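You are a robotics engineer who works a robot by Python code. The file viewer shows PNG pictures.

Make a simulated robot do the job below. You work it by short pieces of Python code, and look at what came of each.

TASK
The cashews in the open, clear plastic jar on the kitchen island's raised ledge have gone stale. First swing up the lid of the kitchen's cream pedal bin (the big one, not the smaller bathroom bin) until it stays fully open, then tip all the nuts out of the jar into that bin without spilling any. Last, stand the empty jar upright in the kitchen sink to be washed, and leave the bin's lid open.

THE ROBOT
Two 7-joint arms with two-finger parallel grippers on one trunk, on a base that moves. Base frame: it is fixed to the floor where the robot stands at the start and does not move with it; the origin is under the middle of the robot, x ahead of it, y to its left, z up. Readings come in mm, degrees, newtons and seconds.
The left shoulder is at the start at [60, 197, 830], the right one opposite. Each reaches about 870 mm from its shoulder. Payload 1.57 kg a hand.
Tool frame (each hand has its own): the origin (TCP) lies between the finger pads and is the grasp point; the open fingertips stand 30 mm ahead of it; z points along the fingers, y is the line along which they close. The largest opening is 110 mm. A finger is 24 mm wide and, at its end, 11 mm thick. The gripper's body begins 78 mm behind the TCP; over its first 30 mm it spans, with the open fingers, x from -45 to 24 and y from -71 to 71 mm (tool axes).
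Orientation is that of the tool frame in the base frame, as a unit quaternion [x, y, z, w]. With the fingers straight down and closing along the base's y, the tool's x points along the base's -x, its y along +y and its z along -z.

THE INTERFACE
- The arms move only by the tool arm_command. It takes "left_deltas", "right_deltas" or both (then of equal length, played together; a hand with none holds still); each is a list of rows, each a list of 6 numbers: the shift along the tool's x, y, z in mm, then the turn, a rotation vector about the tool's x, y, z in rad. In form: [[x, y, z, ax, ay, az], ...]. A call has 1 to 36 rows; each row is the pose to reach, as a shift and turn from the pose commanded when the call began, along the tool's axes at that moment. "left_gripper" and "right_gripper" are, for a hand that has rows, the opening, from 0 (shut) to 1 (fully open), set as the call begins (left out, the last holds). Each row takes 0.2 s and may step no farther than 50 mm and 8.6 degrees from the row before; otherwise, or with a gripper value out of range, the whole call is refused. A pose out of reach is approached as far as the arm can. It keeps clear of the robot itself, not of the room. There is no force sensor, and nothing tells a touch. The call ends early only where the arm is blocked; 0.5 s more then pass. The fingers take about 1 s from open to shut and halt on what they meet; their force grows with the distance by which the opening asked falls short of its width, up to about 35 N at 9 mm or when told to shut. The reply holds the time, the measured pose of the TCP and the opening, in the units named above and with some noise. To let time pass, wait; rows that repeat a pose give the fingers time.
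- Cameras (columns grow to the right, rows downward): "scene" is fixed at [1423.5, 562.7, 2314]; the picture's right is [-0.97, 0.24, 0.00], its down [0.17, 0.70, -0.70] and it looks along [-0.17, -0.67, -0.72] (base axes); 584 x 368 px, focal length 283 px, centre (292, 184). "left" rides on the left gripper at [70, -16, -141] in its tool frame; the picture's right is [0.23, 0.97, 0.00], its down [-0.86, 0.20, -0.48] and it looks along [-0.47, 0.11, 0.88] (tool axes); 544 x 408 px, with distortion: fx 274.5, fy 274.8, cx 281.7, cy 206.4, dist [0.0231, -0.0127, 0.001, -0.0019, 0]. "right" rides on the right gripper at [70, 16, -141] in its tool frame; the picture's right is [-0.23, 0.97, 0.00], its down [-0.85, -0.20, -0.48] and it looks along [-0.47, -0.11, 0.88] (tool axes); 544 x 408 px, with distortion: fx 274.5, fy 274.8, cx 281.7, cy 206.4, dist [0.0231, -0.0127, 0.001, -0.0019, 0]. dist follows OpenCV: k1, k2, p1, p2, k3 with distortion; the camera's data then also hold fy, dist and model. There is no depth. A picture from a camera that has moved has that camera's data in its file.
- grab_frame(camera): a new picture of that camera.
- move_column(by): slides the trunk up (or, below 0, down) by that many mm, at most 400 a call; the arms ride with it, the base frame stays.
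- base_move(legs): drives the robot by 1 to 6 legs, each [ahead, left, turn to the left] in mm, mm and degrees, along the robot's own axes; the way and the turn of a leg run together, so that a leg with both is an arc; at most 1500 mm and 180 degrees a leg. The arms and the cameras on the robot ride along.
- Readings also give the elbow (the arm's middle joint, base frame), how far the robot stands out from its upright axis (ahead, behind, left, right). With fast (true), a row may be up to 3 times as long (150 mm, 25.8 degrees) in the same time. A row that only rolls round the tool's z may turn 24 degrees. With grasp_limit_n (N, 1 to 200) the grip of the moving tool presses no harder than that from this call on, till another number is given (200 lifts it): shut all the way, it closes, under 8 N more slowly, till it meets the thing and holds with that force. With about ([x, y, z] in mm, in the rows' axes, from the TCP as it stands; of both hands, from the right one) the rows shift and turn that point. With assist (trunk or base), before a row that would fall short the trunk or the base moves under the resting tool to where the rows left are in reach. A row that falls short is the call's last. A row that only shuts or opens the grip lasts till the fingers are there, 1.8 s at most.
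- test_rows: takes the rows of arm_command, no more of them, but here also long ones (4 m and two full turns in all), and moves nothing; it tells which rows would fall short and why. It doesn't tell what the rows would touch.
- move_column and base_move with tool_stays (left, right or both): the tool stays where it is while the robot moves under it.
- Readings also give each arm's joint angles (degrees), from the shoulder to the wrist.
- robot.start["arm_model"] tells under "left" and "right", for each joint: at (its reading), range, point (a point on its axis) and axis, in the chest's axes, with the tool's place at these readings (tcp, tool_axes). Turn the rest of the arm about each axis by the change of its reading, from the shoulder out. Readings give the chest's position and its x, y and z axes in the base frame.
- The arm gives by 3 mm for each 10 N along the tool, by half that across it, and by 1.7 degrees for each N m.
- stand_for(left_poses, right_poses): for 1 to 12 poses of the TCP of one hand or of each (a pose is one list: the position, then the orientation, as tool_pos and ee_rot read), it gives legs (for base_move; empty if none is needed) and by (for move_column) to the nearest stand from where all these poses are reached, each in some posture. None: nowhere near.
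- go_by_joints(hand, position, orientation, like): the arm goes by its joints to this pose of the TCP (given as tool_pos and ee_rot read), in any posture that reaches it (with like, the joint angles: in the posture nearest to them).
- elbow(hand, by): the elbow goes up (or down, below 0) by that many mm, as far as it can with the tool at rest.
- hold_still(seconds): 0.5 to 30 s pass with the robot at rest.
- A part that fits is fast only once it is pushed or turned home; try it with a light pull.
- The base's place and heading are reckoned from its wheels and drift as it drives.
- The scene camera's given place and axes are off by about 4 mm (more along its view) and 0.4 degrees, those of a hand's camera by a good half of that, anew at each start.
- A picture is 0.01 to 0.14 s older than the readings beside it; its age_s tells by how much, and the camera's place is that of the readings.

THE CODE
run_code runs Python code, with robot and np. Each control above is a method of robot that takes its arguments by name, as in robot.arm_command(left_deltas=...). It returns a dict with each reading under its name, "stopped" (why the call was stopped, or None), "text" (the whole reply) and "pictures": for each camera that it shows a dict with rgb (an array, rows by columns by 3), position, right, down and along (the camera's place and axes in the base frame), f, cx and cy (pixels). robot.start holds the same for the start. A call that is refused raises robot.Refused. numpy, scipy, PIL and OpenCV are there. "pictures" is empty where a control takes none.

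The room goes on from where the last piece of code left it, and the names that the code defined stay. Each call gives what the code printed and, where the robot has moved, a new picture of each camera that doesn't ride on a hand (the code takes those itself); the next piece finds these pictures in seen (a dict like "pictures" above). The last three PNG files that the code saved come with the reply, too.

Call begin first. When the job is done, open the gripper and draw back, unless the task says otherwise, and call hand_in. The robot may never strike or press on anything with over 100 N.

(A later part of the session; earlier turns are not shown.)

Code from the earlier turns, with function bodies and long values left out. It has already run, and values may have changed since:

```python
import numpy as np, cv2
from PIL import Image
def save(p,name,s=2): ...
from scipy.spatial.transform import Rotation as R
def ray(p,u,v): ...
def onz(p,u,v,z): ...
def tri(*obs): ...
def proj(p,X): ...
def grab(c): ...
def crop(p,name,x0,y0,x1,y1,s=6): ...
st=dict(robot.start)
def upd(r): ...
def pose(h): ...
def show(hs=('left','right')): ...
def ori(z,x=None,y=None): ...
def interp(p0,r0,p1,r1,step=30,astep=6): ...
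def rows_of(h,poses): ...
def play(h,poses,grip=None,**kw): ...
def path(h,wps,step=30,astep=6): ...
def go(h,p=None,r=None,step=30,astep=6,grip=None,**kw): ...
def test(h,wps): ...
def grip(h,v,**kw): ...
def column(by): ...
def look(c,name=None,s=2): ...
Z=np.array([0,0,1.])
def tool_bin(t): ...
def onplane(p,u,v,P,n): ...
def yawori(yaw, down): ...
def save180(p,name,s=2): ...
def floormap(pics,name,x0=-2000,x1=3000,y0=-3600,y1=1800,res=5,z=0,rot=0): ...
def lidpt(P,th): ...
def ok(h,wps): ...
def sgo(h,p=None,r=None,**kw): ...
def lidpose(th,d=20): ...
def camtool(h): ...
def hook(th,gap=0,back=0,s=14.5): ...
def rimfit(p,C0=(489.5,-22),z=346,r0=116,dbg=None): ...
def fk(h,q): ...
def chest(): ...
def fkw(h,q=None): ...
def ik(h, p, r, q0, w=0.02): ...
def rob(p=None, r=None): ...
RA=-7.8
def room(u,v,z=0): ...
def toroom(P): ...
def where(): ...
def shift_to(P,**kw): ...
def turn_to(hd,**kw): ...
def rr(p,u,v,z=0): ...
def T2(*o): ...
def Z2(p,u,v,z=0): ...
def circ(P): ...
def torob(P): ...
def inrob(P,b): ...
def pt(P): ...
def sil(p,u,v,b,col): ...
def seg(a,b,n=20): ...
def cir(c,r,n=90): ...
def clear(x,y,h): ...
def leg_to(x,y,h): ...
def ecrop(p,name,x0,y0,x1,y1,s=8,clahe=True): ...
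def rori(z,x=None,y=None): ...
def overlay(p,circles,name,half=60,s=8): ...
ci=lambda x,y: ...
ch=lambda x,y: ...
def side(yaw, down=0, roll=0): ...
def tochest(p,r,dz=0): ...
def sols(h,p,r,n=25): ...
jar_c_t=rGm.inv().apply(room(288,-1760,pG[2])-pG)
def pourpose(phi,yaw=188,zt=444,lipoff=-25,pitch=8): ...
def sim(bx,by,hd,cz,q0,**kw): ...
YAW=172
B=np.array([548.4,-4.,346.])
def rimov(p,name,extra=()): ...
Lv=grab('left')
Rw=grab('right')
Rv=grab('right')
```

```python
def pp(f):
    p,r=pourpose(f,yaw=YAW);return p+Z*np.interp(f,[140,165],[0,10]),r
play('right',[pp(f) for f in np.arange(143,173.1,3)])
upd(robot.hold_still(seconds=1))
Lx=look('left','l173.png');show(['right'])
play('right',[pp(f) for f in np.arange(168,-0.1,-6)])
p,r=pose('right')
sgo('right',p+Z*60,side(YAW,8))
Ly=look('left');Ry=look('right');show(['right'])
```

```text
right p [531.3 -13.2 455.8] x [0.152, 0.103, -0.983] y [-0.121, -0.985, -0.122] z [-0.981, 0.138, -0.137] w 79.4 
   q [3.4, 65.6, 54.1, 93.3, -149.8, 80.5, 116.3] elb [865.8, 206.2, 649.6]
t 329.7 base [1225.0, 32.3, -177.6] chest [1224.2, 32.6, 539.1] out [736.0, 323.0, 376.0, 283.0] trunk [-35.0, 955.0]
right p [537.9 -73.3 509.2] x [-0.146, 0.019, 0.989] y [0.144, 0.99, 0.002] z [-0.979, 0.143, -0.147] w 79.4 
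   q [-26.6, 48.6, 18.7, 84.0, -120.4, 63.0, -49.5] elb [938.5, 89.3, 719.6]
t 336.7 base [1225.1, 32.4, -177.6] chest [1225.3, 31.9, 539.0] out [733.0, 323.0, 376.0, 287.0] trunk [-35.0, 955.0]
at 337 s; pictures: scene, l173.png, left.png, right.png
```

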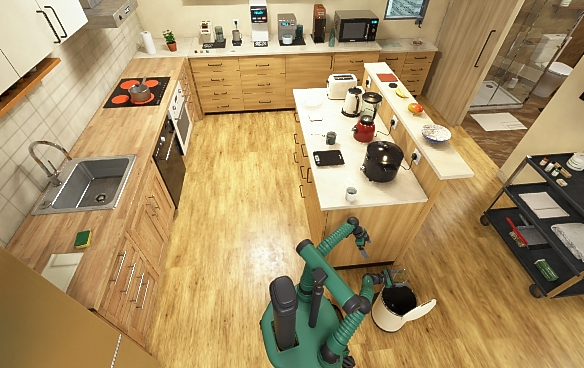

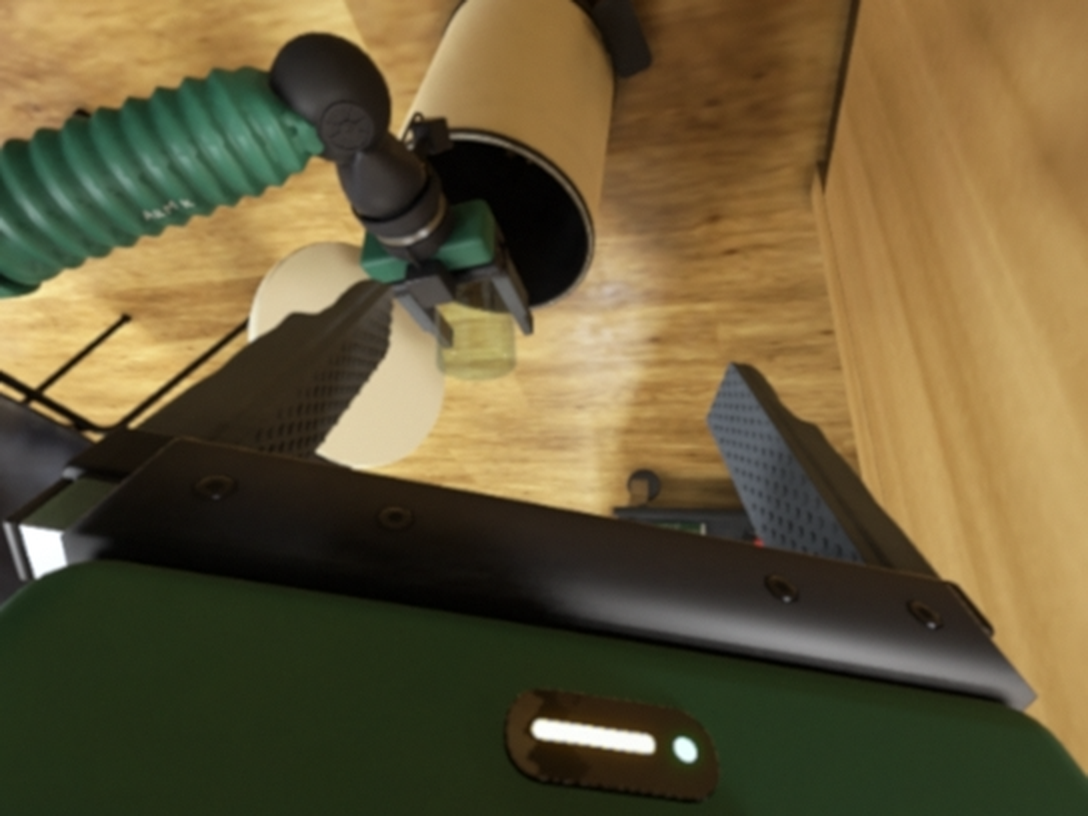

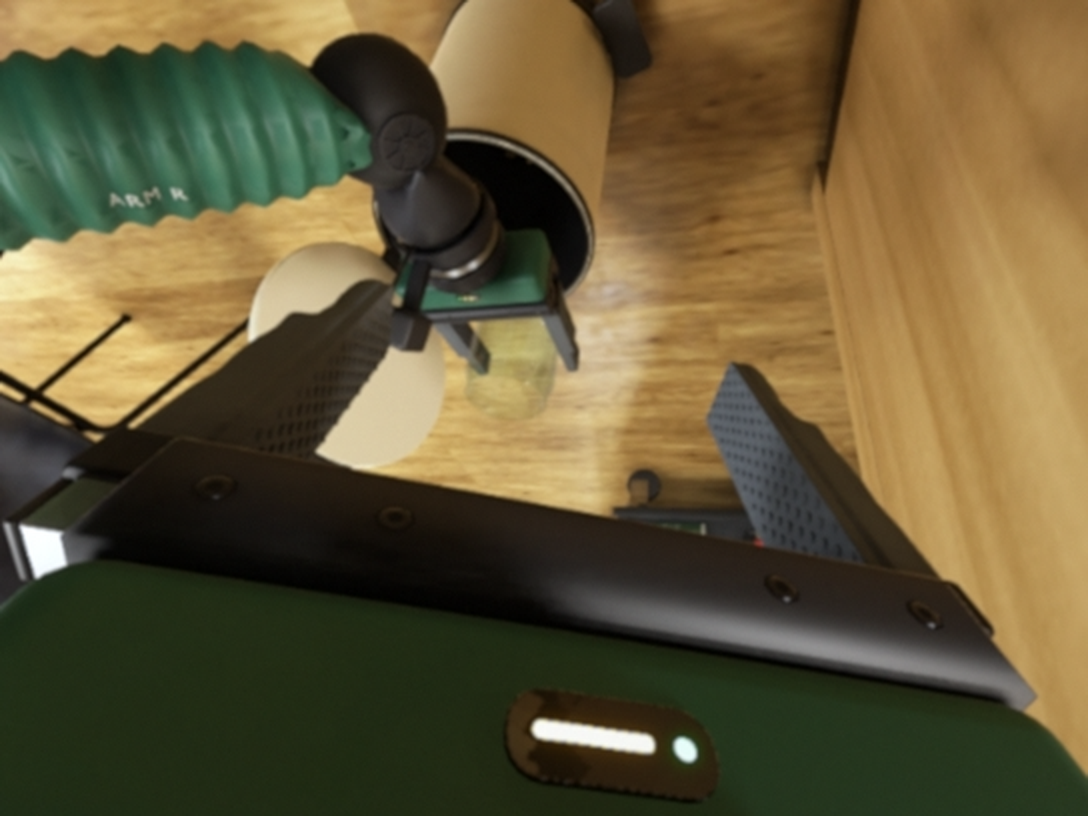

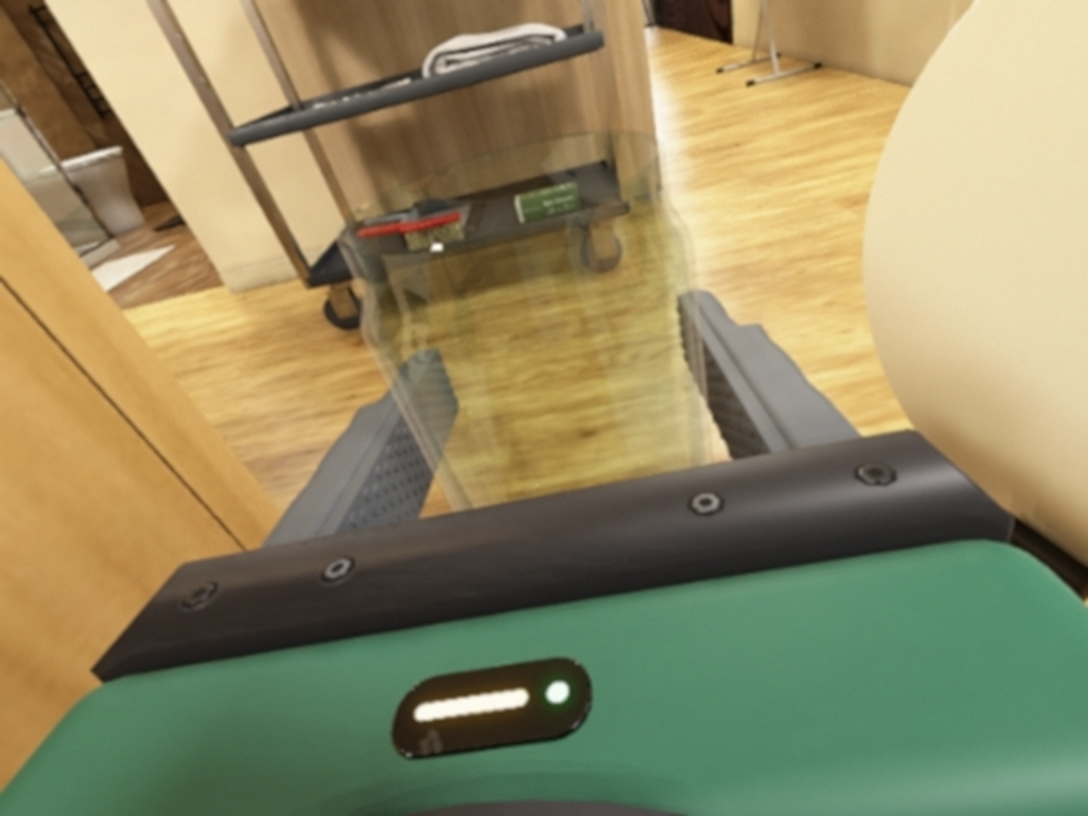

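```python
column(380)
upd(robot.hold_still(seconds=0.7))
cz=st['chest position'][2]
sgo('right',*rob([600,-210,cz-20],side(-22,8)),step=25,astep=4)
upd(robot.hold_still(seconds=0.5))
Lz0=look('left','l0.png')
sgo('left',[575,-90,800],R.from_euler('z',180,degrees=True)*yawori(-10,88))
upd(robot.hold_still(seconds=0.7))
Lz=look('left','l1.png');show()
u,v=proj(Lz,[B[0],B[1],100])[0].astype(int)
im=Lz['rgb'][max(v-70,0):v+70,u-70:u+70];im=cv2.resize(im,None,fx=6,fy=6,interpolation=cv2.INTER_CUBIC);Image.fromarray((255*(im/255.)**0.6).astype(np.uint8)).save('c1.png')
```

```text
left p [574.8 -88.6 801. ] x [0.982, -0.183, -0.036] y [-0.183, -0.983, 0.001] z [-0.036, 0.005, -0.999] w 109.8 
   q [-10.1, 57.6, -1.3, 40.8, 1.1, 79.3, -3.6] elb [895.7, -132.6, 1056.2]
right p [616.  218.5 897.4] x [-0.13, 0.051, 0.99] y [0.33, 0.944, -0.005] z [-0.935, 0.326, -0.14] w 79.4 
   q [-4.7, 22.9, 9.4, 130.2, -139.6, 62.6, -19.9] elb [1007.5, 204.9, 1193.8]
t 350.4 base [1225.0, 32.4, -177.6] chest [1224.0, 34.7, 918.9] out [701.0, 322.0, 308.0, 283.0] trunk [-415.0, 575.0]
at 350 s; pictures: scene, l0.png, l1.png, c1.png
```

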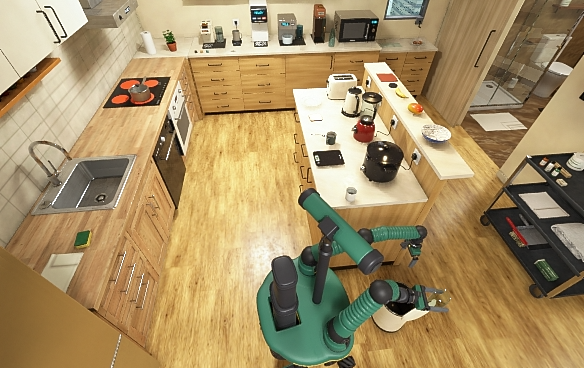

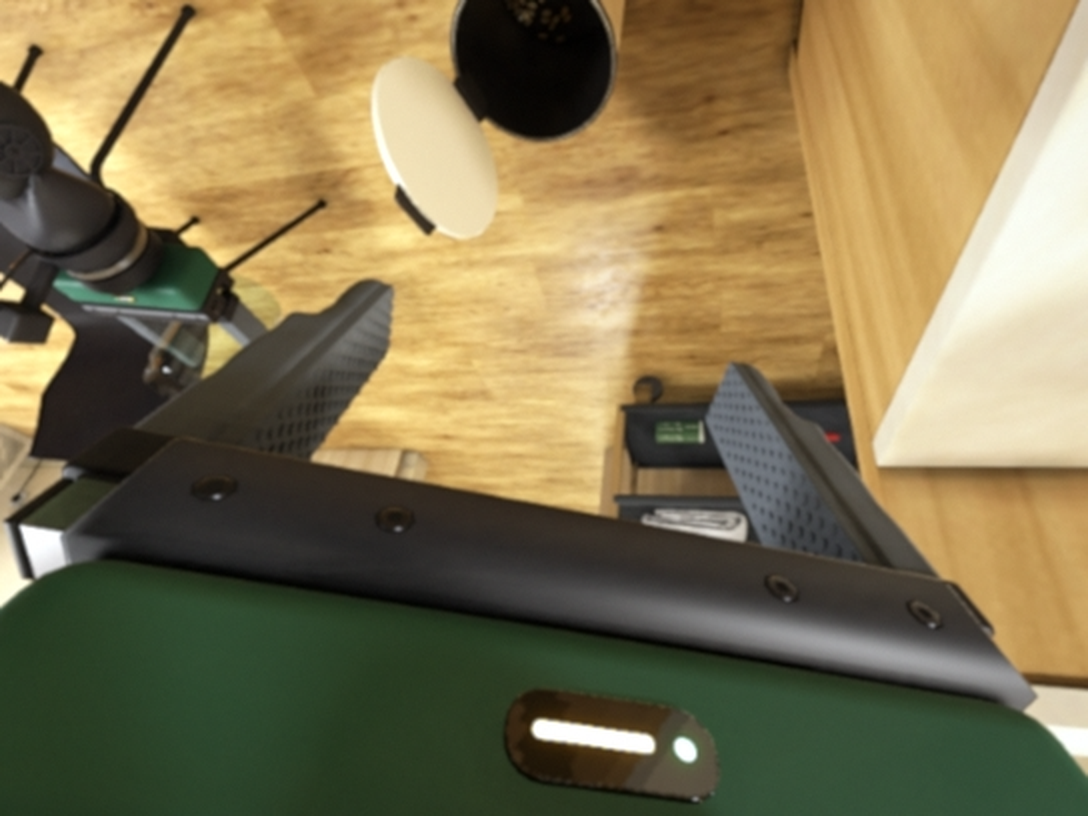

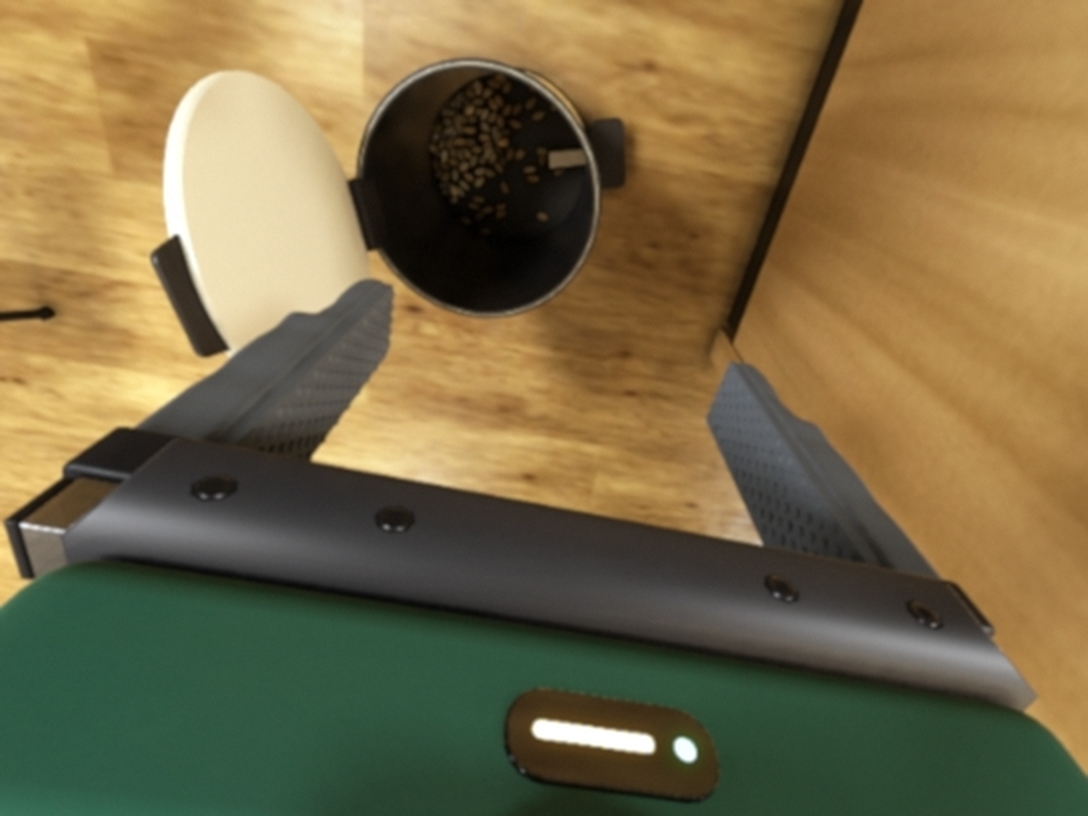

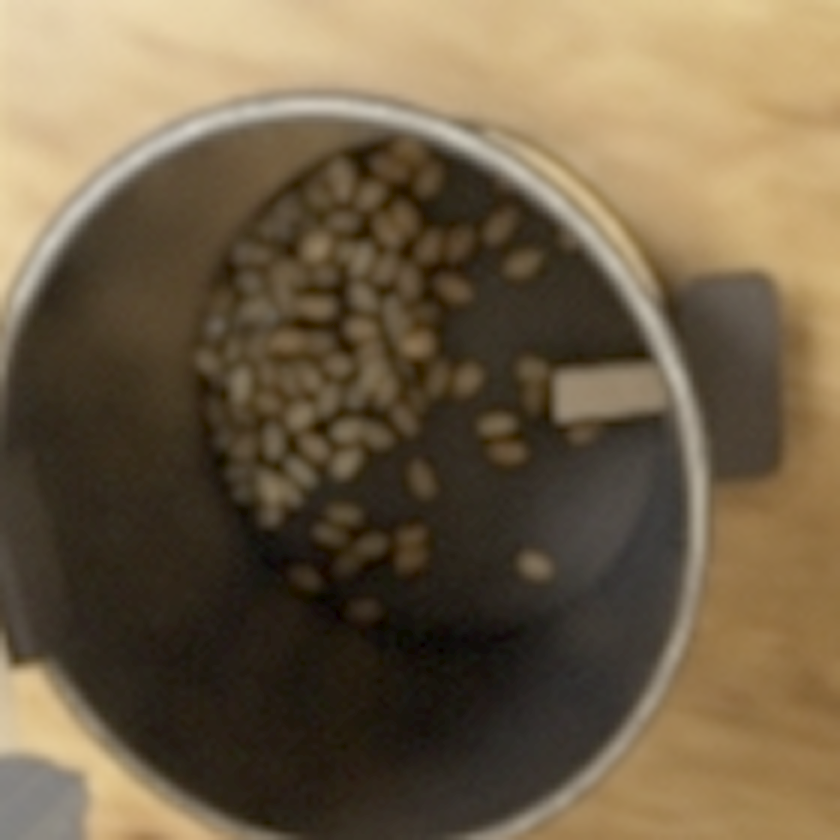

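```python
sgo('left',*rob([430,215,930],yawori(0,78)))
sgo('right',*rob([605,-110,cz-20],side(-10,8)),step=25,astep=4)
column(260)
shift_to([1600,-60])
turn_to(RA-90)
shift_to(room(1680,-760))
S2=grab('scene')
turn_to(RA)
upd(robot.hold_still(seconds=1))
La=look('left');Ra=look('right');show()
```

```text
base room [1599.1  156.1] room heading -169.9 out [648.0, 328.0, 309.0, 279.0]
base room [1597.3  154.1] room heading -90.4 out [647.0, 322.0, 287.0, 309.0]
base room [1686.1 -756.8] room heading -90.8 out [645.0, 329.0, 290.0, 308.0]
base room [1687.8 -760.4] room heading 0.9 out [647.0, 329.0, 302.0, 305.0]
left p [2021.9 -820.4 1191.2] x [-0.971, 0.12, -0.207] y [0.123, 0.992, -0.001] z [0.206, -0.027, -0.978] w 109.8 
   q [-5.5, -4.3, -8.3, 112.3, -0.2, 59.9, -2.4] elb [1663.7, -788.8, 1489.6]
right p [ 2155.7 -1166.3  1158.4] x [0.13, -0.043, 0.991] y [-0.303, -0.953, -0.002] z [0.944, -0.3, -0.137] w 79.4 
   q [-9.3, 24.2, 15.1, 128.3, -141.2, 62.7, -22.4] elb [1762.9, -1170.4, 1446.4]
t 375.9 base [1569.0, -982.4, -6.9] chest [1571.2, -980.0, 1177.6] out [647.0, 329.0, 302.0, 305.0] trunk [-673.0, 317.0]
at 376 s; pictures: scene, left.png, right.png
```

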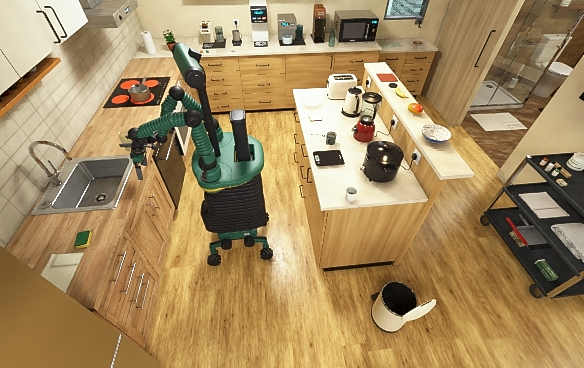

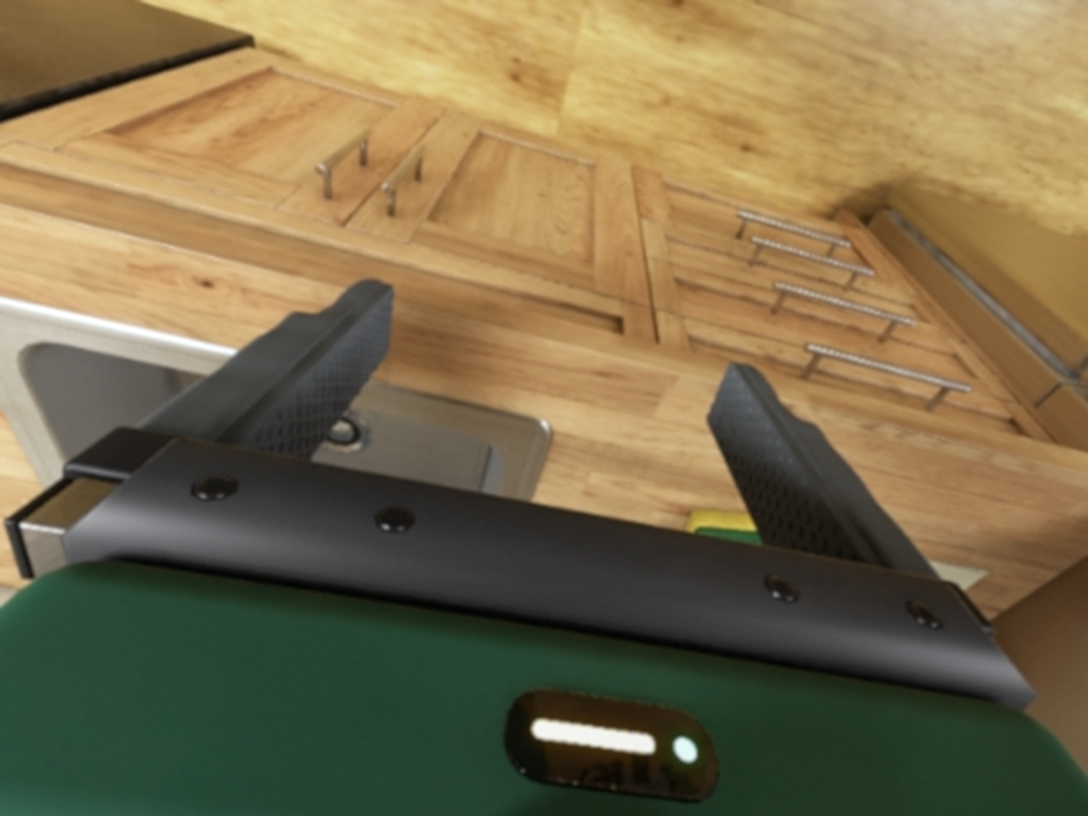

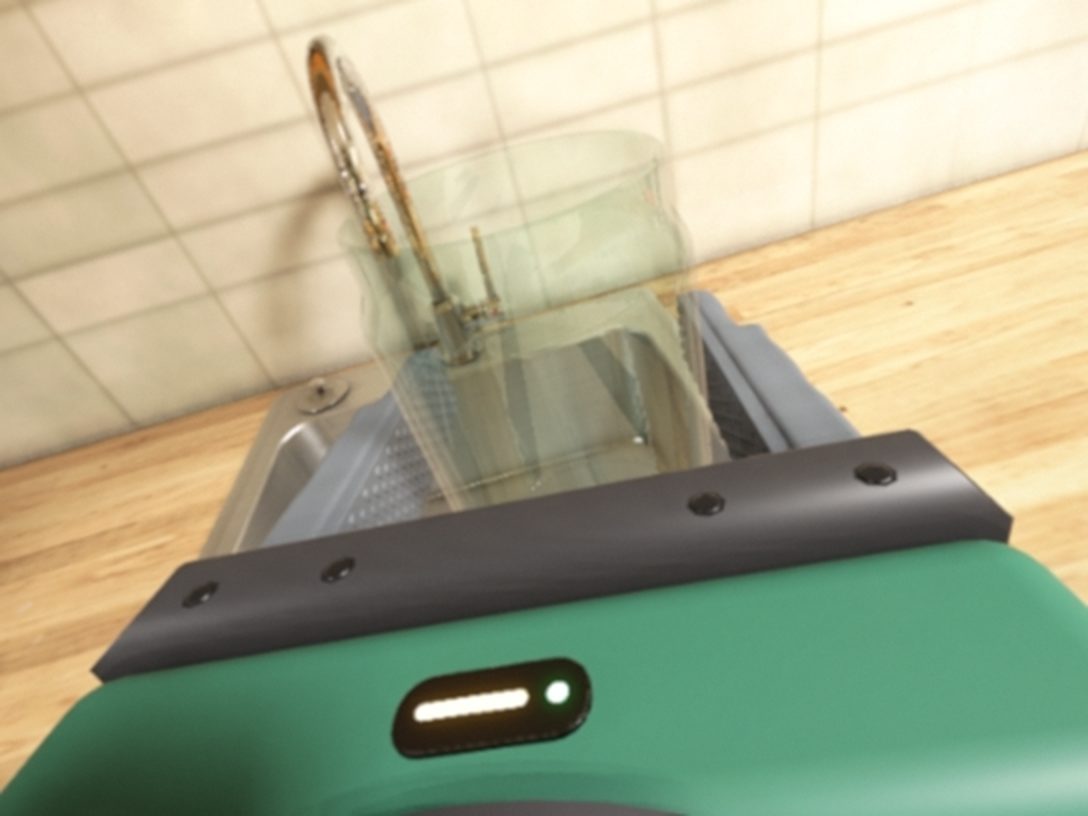

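```python
for uv in[(0,205),(500,335),(1000,440)]: print('counter edge',toroom(Z2(La,*uv,900)))
print('handles',toroom(Z2(La,322,168,650)),'floor',toroom(Z2(La,560,135,80)))
print('sink corner',toroom(Z2(La,550,420,900)),toroom(Z2(La,20,345,900)))
sgo('right',*rob([600,-210,1160],side(-22,8)),step=25,astep=4)
shift_to(room(1860,-960))
sgo('left',room(2430,-760,1190),R.from_euler('z',RA,degrees=True)*yawori(0,75))
upd(robot.hold_still(seconds=1))
Lb=look('left','lb.png')
sgo('left',room(2500,-850,1130),R.from_euler('z',RA,degrees=True)*yawori(-15,82))
upd(robot.hold_still(seconds=1))
Lc=look('left','lc.png');show()
```

```text
counter edge [2275.3 -966.1  900. ]
counter edge [2288.5 -570.3  900. ]
counter edge [2276.7  -77.1  900. ]
handles [2283.3 -815.9  650. ] floor [2319.6 -552.4   80. ]
sink corner [2373.6 -505.6  900. ] [ 2419.4 -1002.6   900. ]
base room [1857.6 -966.5] room heading 0.4 out [649.0, 331.0, 293.0, 306.0]
left p [ 2359.7 -1181.6  1131.3] x [-0.913, 0.385, -0.134] y [0.389, 0.921, 0.001] z [0.124, -0.052, -0.991] w 109.8 
   q [-9.4, 43.3, -2.7, 54.3, 2.9, 74.7, -8.4] elb [2023.3, -1089.8, 1378.5]
right p [ 2280.9 -1493.2  1159.5] x [0.121, -0.068, 0.99] y [-0.492, -0.871, -0.0] z [0.862, -0.487, -0.139] w 79.4 
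   q [-4.7, 22.4, 10.5, 130.2, -138.2, 62.8, -21.4] elb [1893.8, -1411.4, 1453.3]
t 386.0 base [1709.2, -1209.5, -7.4] chest [1715.3, -1208.8, 1178.0] out [677.0, 332.0, 293.0, 306.0] trunk [-673.0, 317.0]
at 386 s; pictures: scene, lb.png, lc.png
```

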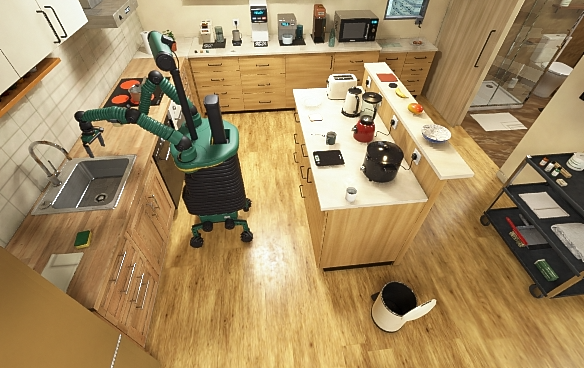

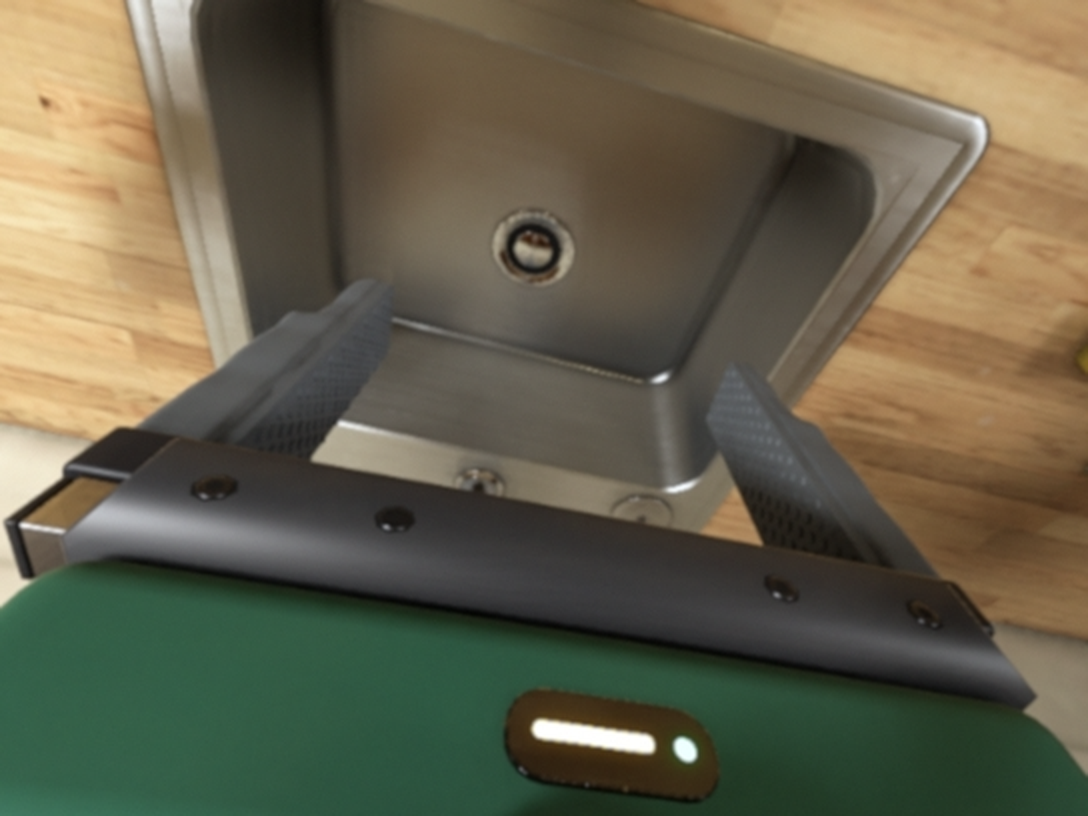

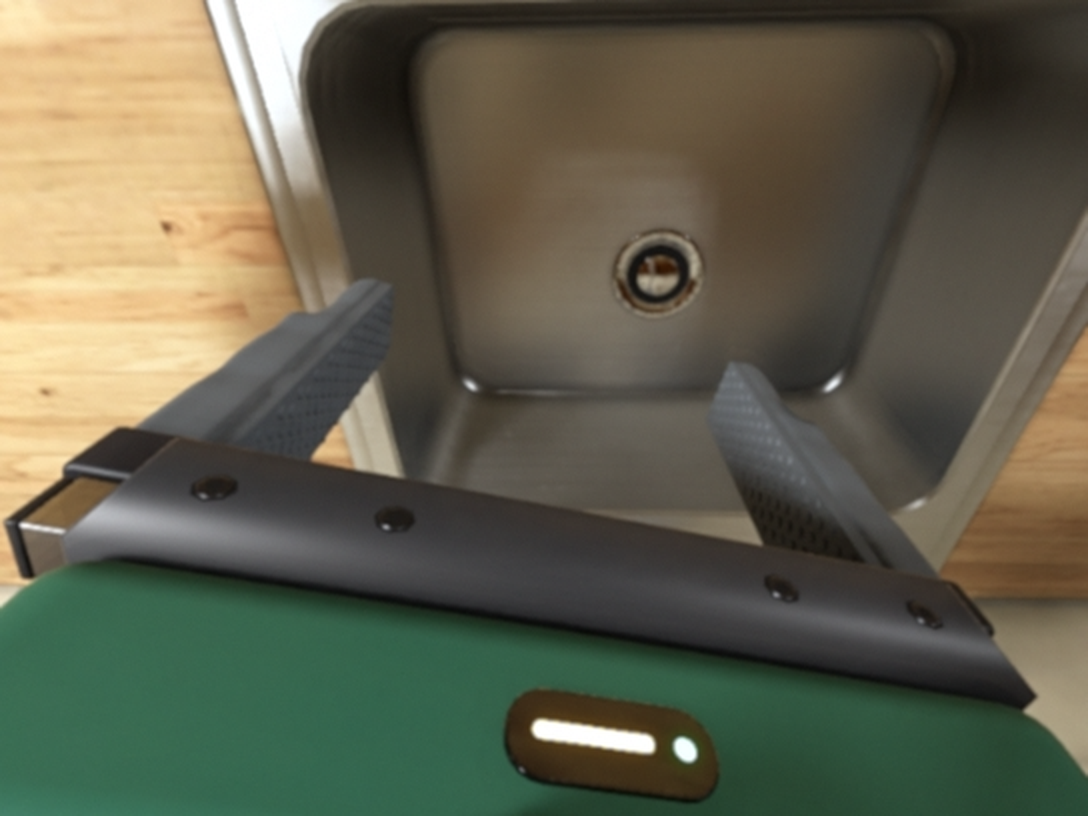

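```python
RZ=R.from_euler('z',RA,degrees=True)
sgo('left',room(2520,-560,1090),RZ*yawori(-25,80))
upd(robot.hold_still(seconds=1))
Ld=look('left','ld.png')
a=T2((Lb,533,247),(Lc,658,273));print('drain',toroom(a[0]),a[1]);Dr=a[0]
a=T2((Lb,45,102),(Lc,167,228));print('knot',toroom(a[0]),a[1]);Kn=a[0]
print(proj(Ld,[Dr,Kn])*2)
for uv in[(425,35),(945,30),(470,385),(835,385)]: print('floor corner',toroom(Z2(Lc,*uv,Dr[2])))
for uv in[(305,60),(345,10),(400,470),(925,500),(1088,165)]: print('rim',toroom(Z2(Lc,*uv,905)))
```

```text
drain [2615.2 -775.5  746.8] [1.4422262593212956, 1.4422262593209032]
knot [ 2516.6 -1122.4   899.2] [0.709472396615169, 0.7094723966159827]
[[ 372.2  289.3]
 [-201.5  345.9]]
floor corner [2420.6 -966.5  746.8]
floor corner [2430.6 -571.5  746.8]
floor corner [2743.  -976.5  746.8]
floor corner [2749.7 -573.   746.8]
rim [2426.2 -997.3  905. ]
rim [2405. -969.  905.]
rim [ 2728.  -1009.5   905. ]
rim [2767.3 -548.7  905. ]
rim [2492.5 -548.6  905. ]
at 390 s; pictures: scene, ld.png
```

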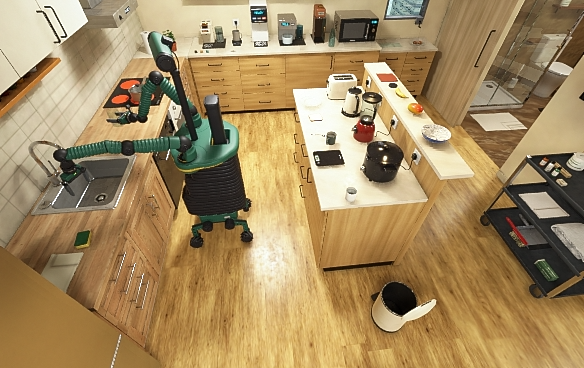

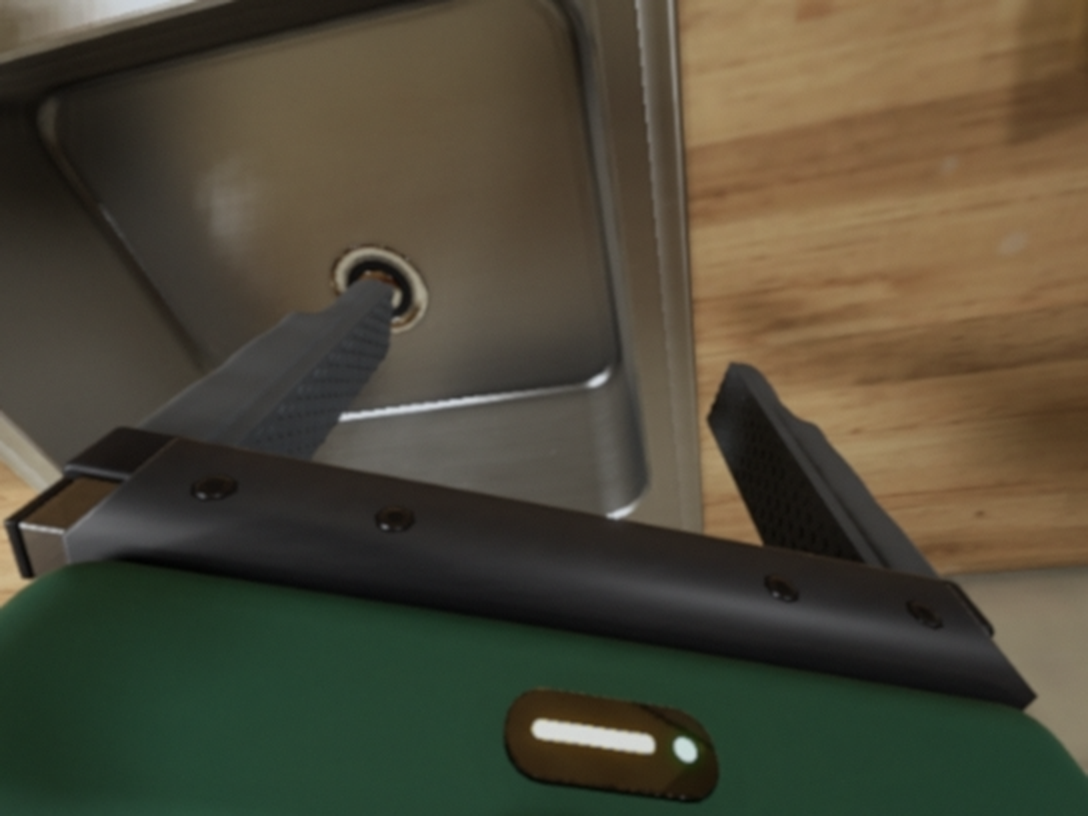

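```python
a=T2((Lb,533,247),(Lc,658,273),(Ld,380,288));print('drain',toroom(a[0]),a[1]);Dr=a[0]
print(toroom(T2((Lc,658,273),(Ld,380,288))[0]))
sgo('left',room(2330,-740,1230),RZ*yawori(-15,70))
shift_to(room(1860,-1080))
column(-70)
upd(robot.hold_still(seconds=1))
PJ=room(2470,-1170,0)
rP=side(RA-10,8.1)
sgo('right',PJ+Z*1030,rP,step=20,astep=4)
sgo('left',room(2380,-940,1120),RZ*yawori(-55,62))
upd(robot.hold_still(seconds=1))
Le=look('left');Re=look('right');show()
```

```text
drain [2620.2 -774.5  735. ] [1.9073205023544346, 1.7760937574890368, 0.8547416032230694]
[2619.7 -773.3  736.6]
base room [ 1860. -1085.] room heading 0.2 out [650.0, 330.0, 303.0, 306.0]
left p [ 2229.9 -1253.9  1119.3] x [-0.406, 0.782, -0.473] y [0.888, 0.46, -0.001] z [0.217, -0.42, -0.881] w 109.8 
   q [12.0, 10.1, 7.2, 100.0, 27.2, 58.0, -72.2] elb [1873.2, -1135.4, 1407.7]
right p [ 2287.2 -1492.1  1031.2] x [0.136, -0.041, 0.99] y [-0.305, -0.952, 0.002] z [0.943, -0.302, -0.142] w 79.4 
   q [-13.7, 35.1, 14.2, 125.6, -141.3, 70.6, -19.2] elb [1935.8, -1499.3, 1341.0]
t 402.6 base [1698.2, -1327.2, -8.0] chest [1699.8, -1324.8, 1107.9] out [647.0, 332.0, 304.0, 305.0] trunk [-604.0, 386.0]
at 403 s; pictures: scene, left.png, right.png
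```

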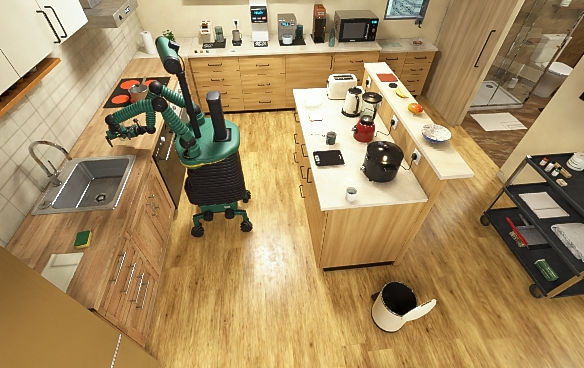

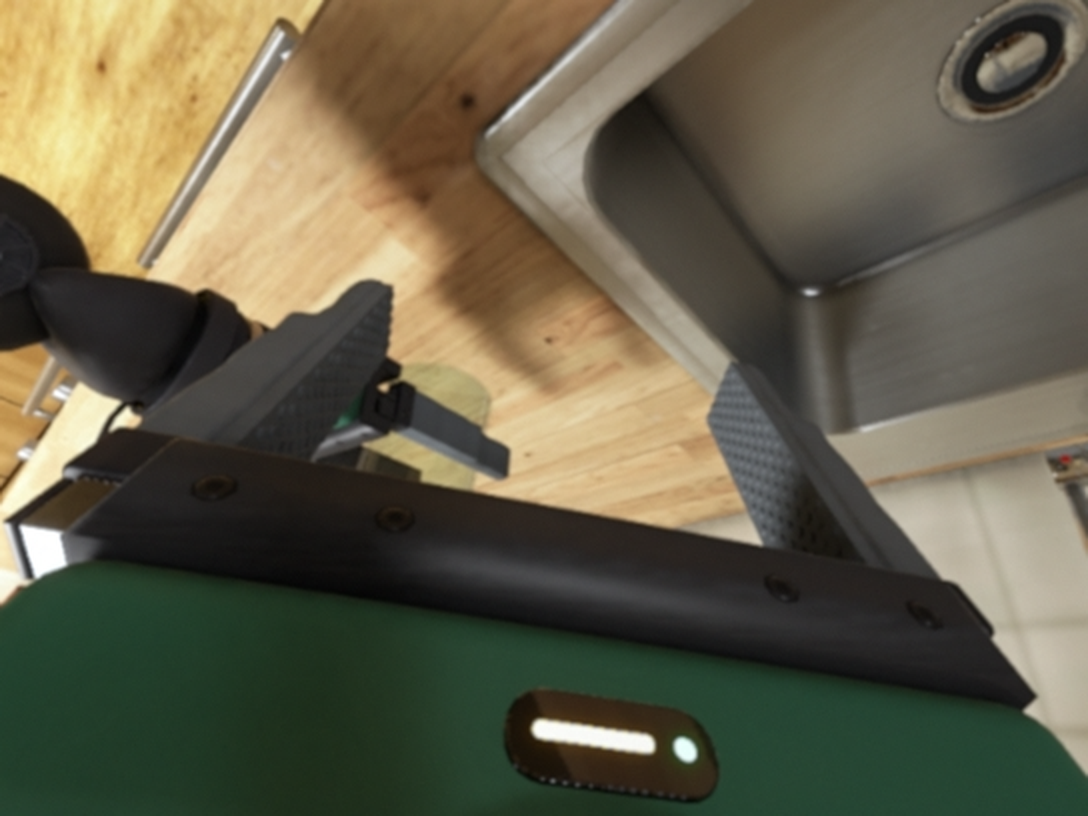

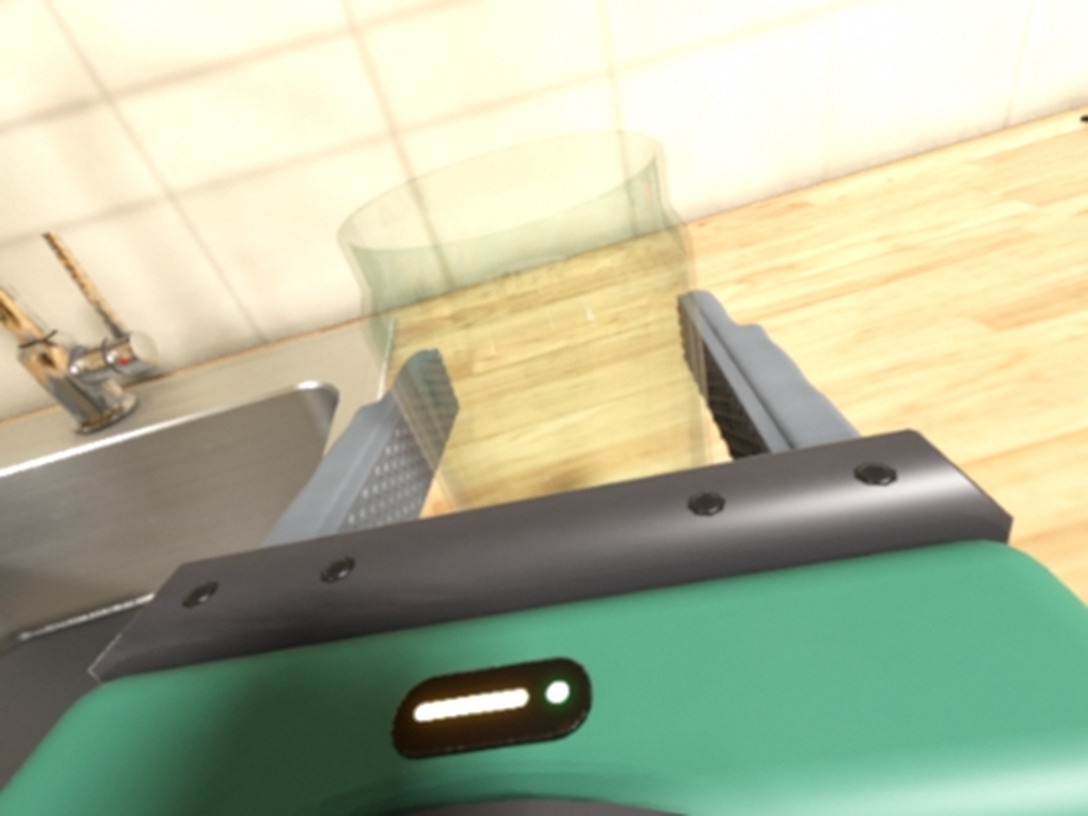

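```python
a=T2((Le,549,340),(Lc,167,228),(Lb,45,102));print('knot',toroom(a[0]),a[1])
a=T2((Le,1008,62),(Ld,380,288),(Lc,658,273));print('drain',toroom(a[0]),a[1])
go('right',PJ+Z*975,rP,step=12)
Rf0=grab('right');show(['right'])
go('right',PJ+Z*963,rP,step=3)
upd(robot.hold_still(seconds=0.6))
Rf1=look('right');Lf=look('left');show(['right'])
pj,rj=pose('right');cj=pj+rj.apply(jar_c_t);cj[2]=0
overlay(Lf,[(cj+Z*900,36),(cj+Z*908,40),(cj+Z*1023,36)],'c1.png',half=50,s=9)
```

```text
knot [ 2513.4 -1114.2   908.1] [1.549508971740974, 0.8446368245064755, 1.637912777664092]
drain [2619.7 -773.2  738.7] [1.750293385135772, 1.831636291766217, 0.34790715454025756]
right p [ 2288.7 -1493.6   975.1] x [0.136, -0.041, 0.99] y [-0.305, -0.952, 0.002] z [0.943, -0.302, -0.142] w 79.4 
   q [-14.8, 45.4, 12.4, 123.0, -144.6, 76.7, -14.5] elb [1973.1, -1487.4, 1300.4]
t 404.0 base [1698.2, -1327.2, -8.0] chest [1700.0, -1324.8, 1107.9] out [649.0, 332.0, 304.0, 305.0] trunk [-604.0, 386.0]
right p [ 2287.5 -1494.3   968.6] x [0.131, -0.042, 0.991] y [-0.304, -0.953, -0.0] z [0.944, -0.301, -0.137] w 79.4 
   q [-13.7, 47.3, 13.2, 122.2, -145.6, 78.1, -14.4] elb [1978.4, -1497.2, 1293.0]
t 406.0 base [1698.2, -1327.2, -8.0] chest [1697.8, -1325.1, 1109.2] out [648.0, 333.0, 304.0, 305.0] trunk [-604.0, 386.0]
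at 406 s; pictures: scene, right.png, left.png, c1.png
```

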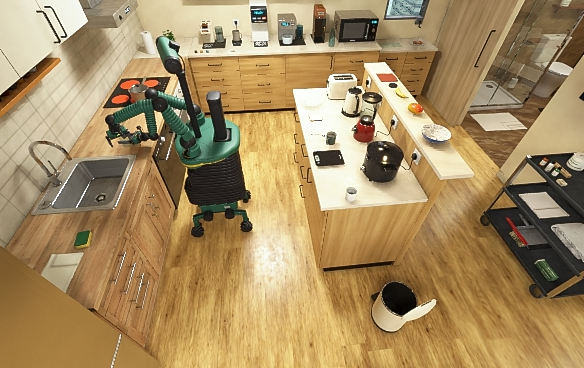

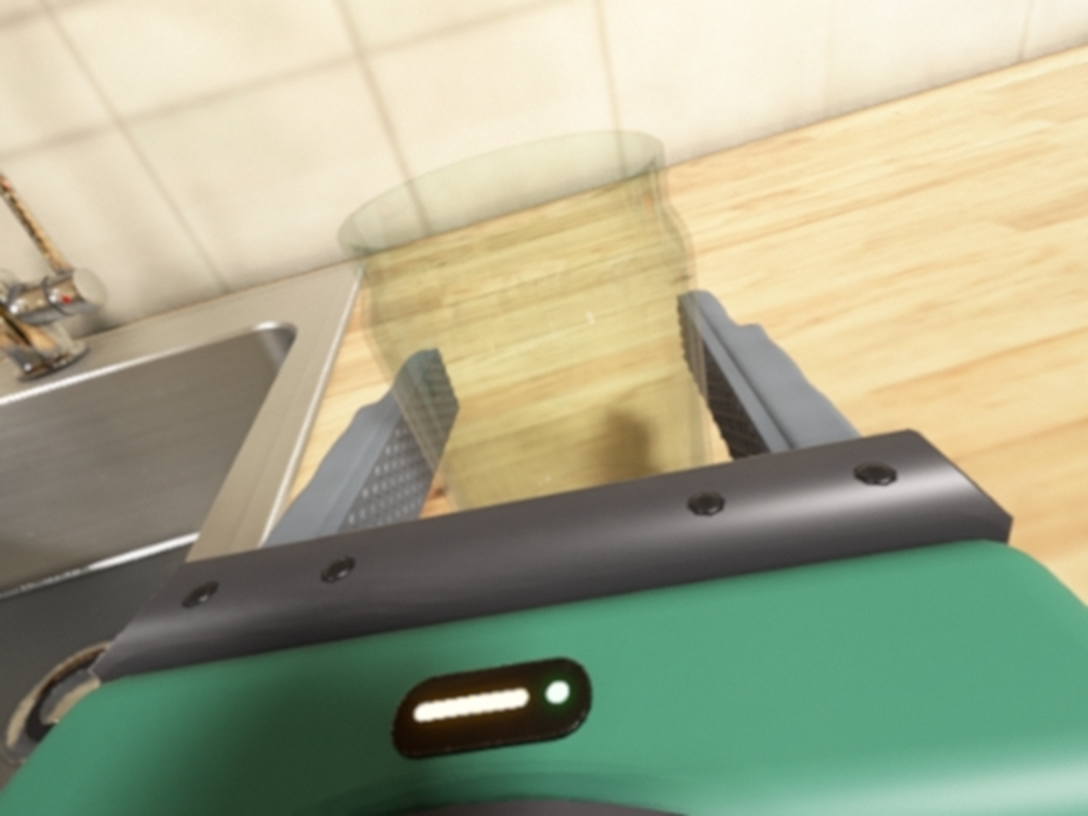

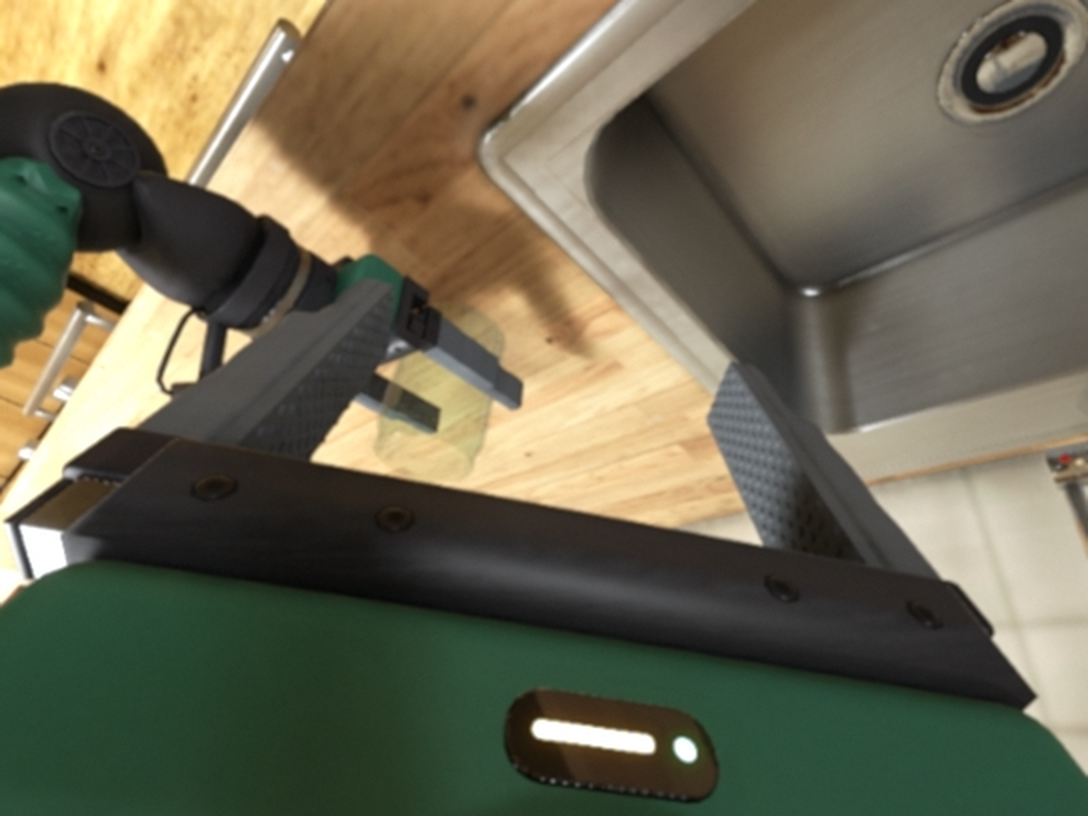

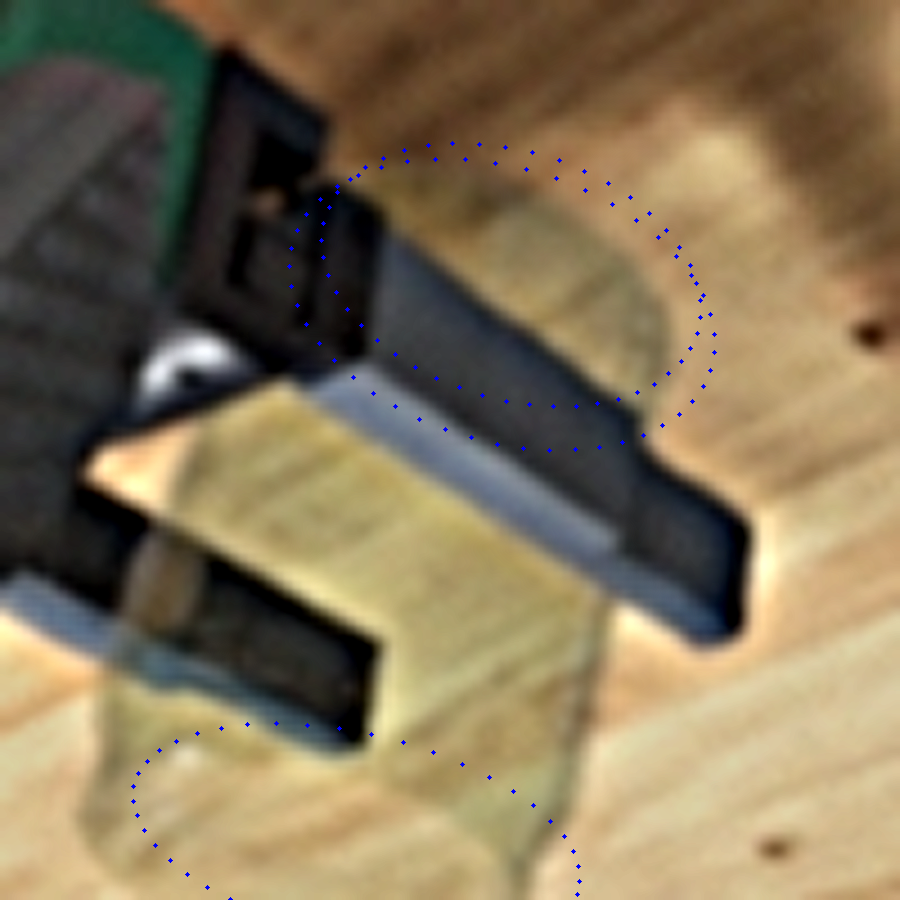

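```python
upd(robot.arm_command(right_deltas=[[2.5,0,-0.35,0,0,0],[5,0,-0.7,0,0,0]]))
show(['right'])
grip('right',0.82)
grip('right',1.0)
Rg1=look('right','rg1.png');show(['right'])
p,r=pose('right');zt=r.as_matrix()[:,2]
test('right',[(p-zt*60,r),(p-zt*85+Z*40,r)])
```

```text
right p [ 2287.6 -1494.3   968.7] x [0.131, -0.042, 0.991] y [-0.301, -0.954, -0.0] z [0.945, -0.298, -0.137] w 79.4 
   q [-13.8, 47.0, 13.2, 122.5, -145.5, 78.2, -14.3] elb [1980.2, -1496.0, 1296.7]
t 406.7 base [1698.2, -1327.2, -8.0] chest [1698.8, -1325.7, 1108.9] out [649.0, 332.0, 304.0, 305.0] trunk [-604.0, 386.0]
right p [ 2289.  -1494.7   968.5] x [0.133, -0.042, 0.99] y [-0.304, -0.953, 0.0] z [0.943, -0.301, -0.14] w 109.9 
   q [-13.9, 47.1, 13.2, 122.6, -145.5, 78.2, -14.4] elb [1980.2, -1496.0, 1296.7]
t 408.0 base [1698.3, -1327.2, -8.0] chest [1699.2, -1326.0, 1109.1] out [651.0, 332.0, 304.0, 305.0] trunk [-604.0, 386.0]
every row is in reach
at 408 s; pictures: scene, rg1.png
```

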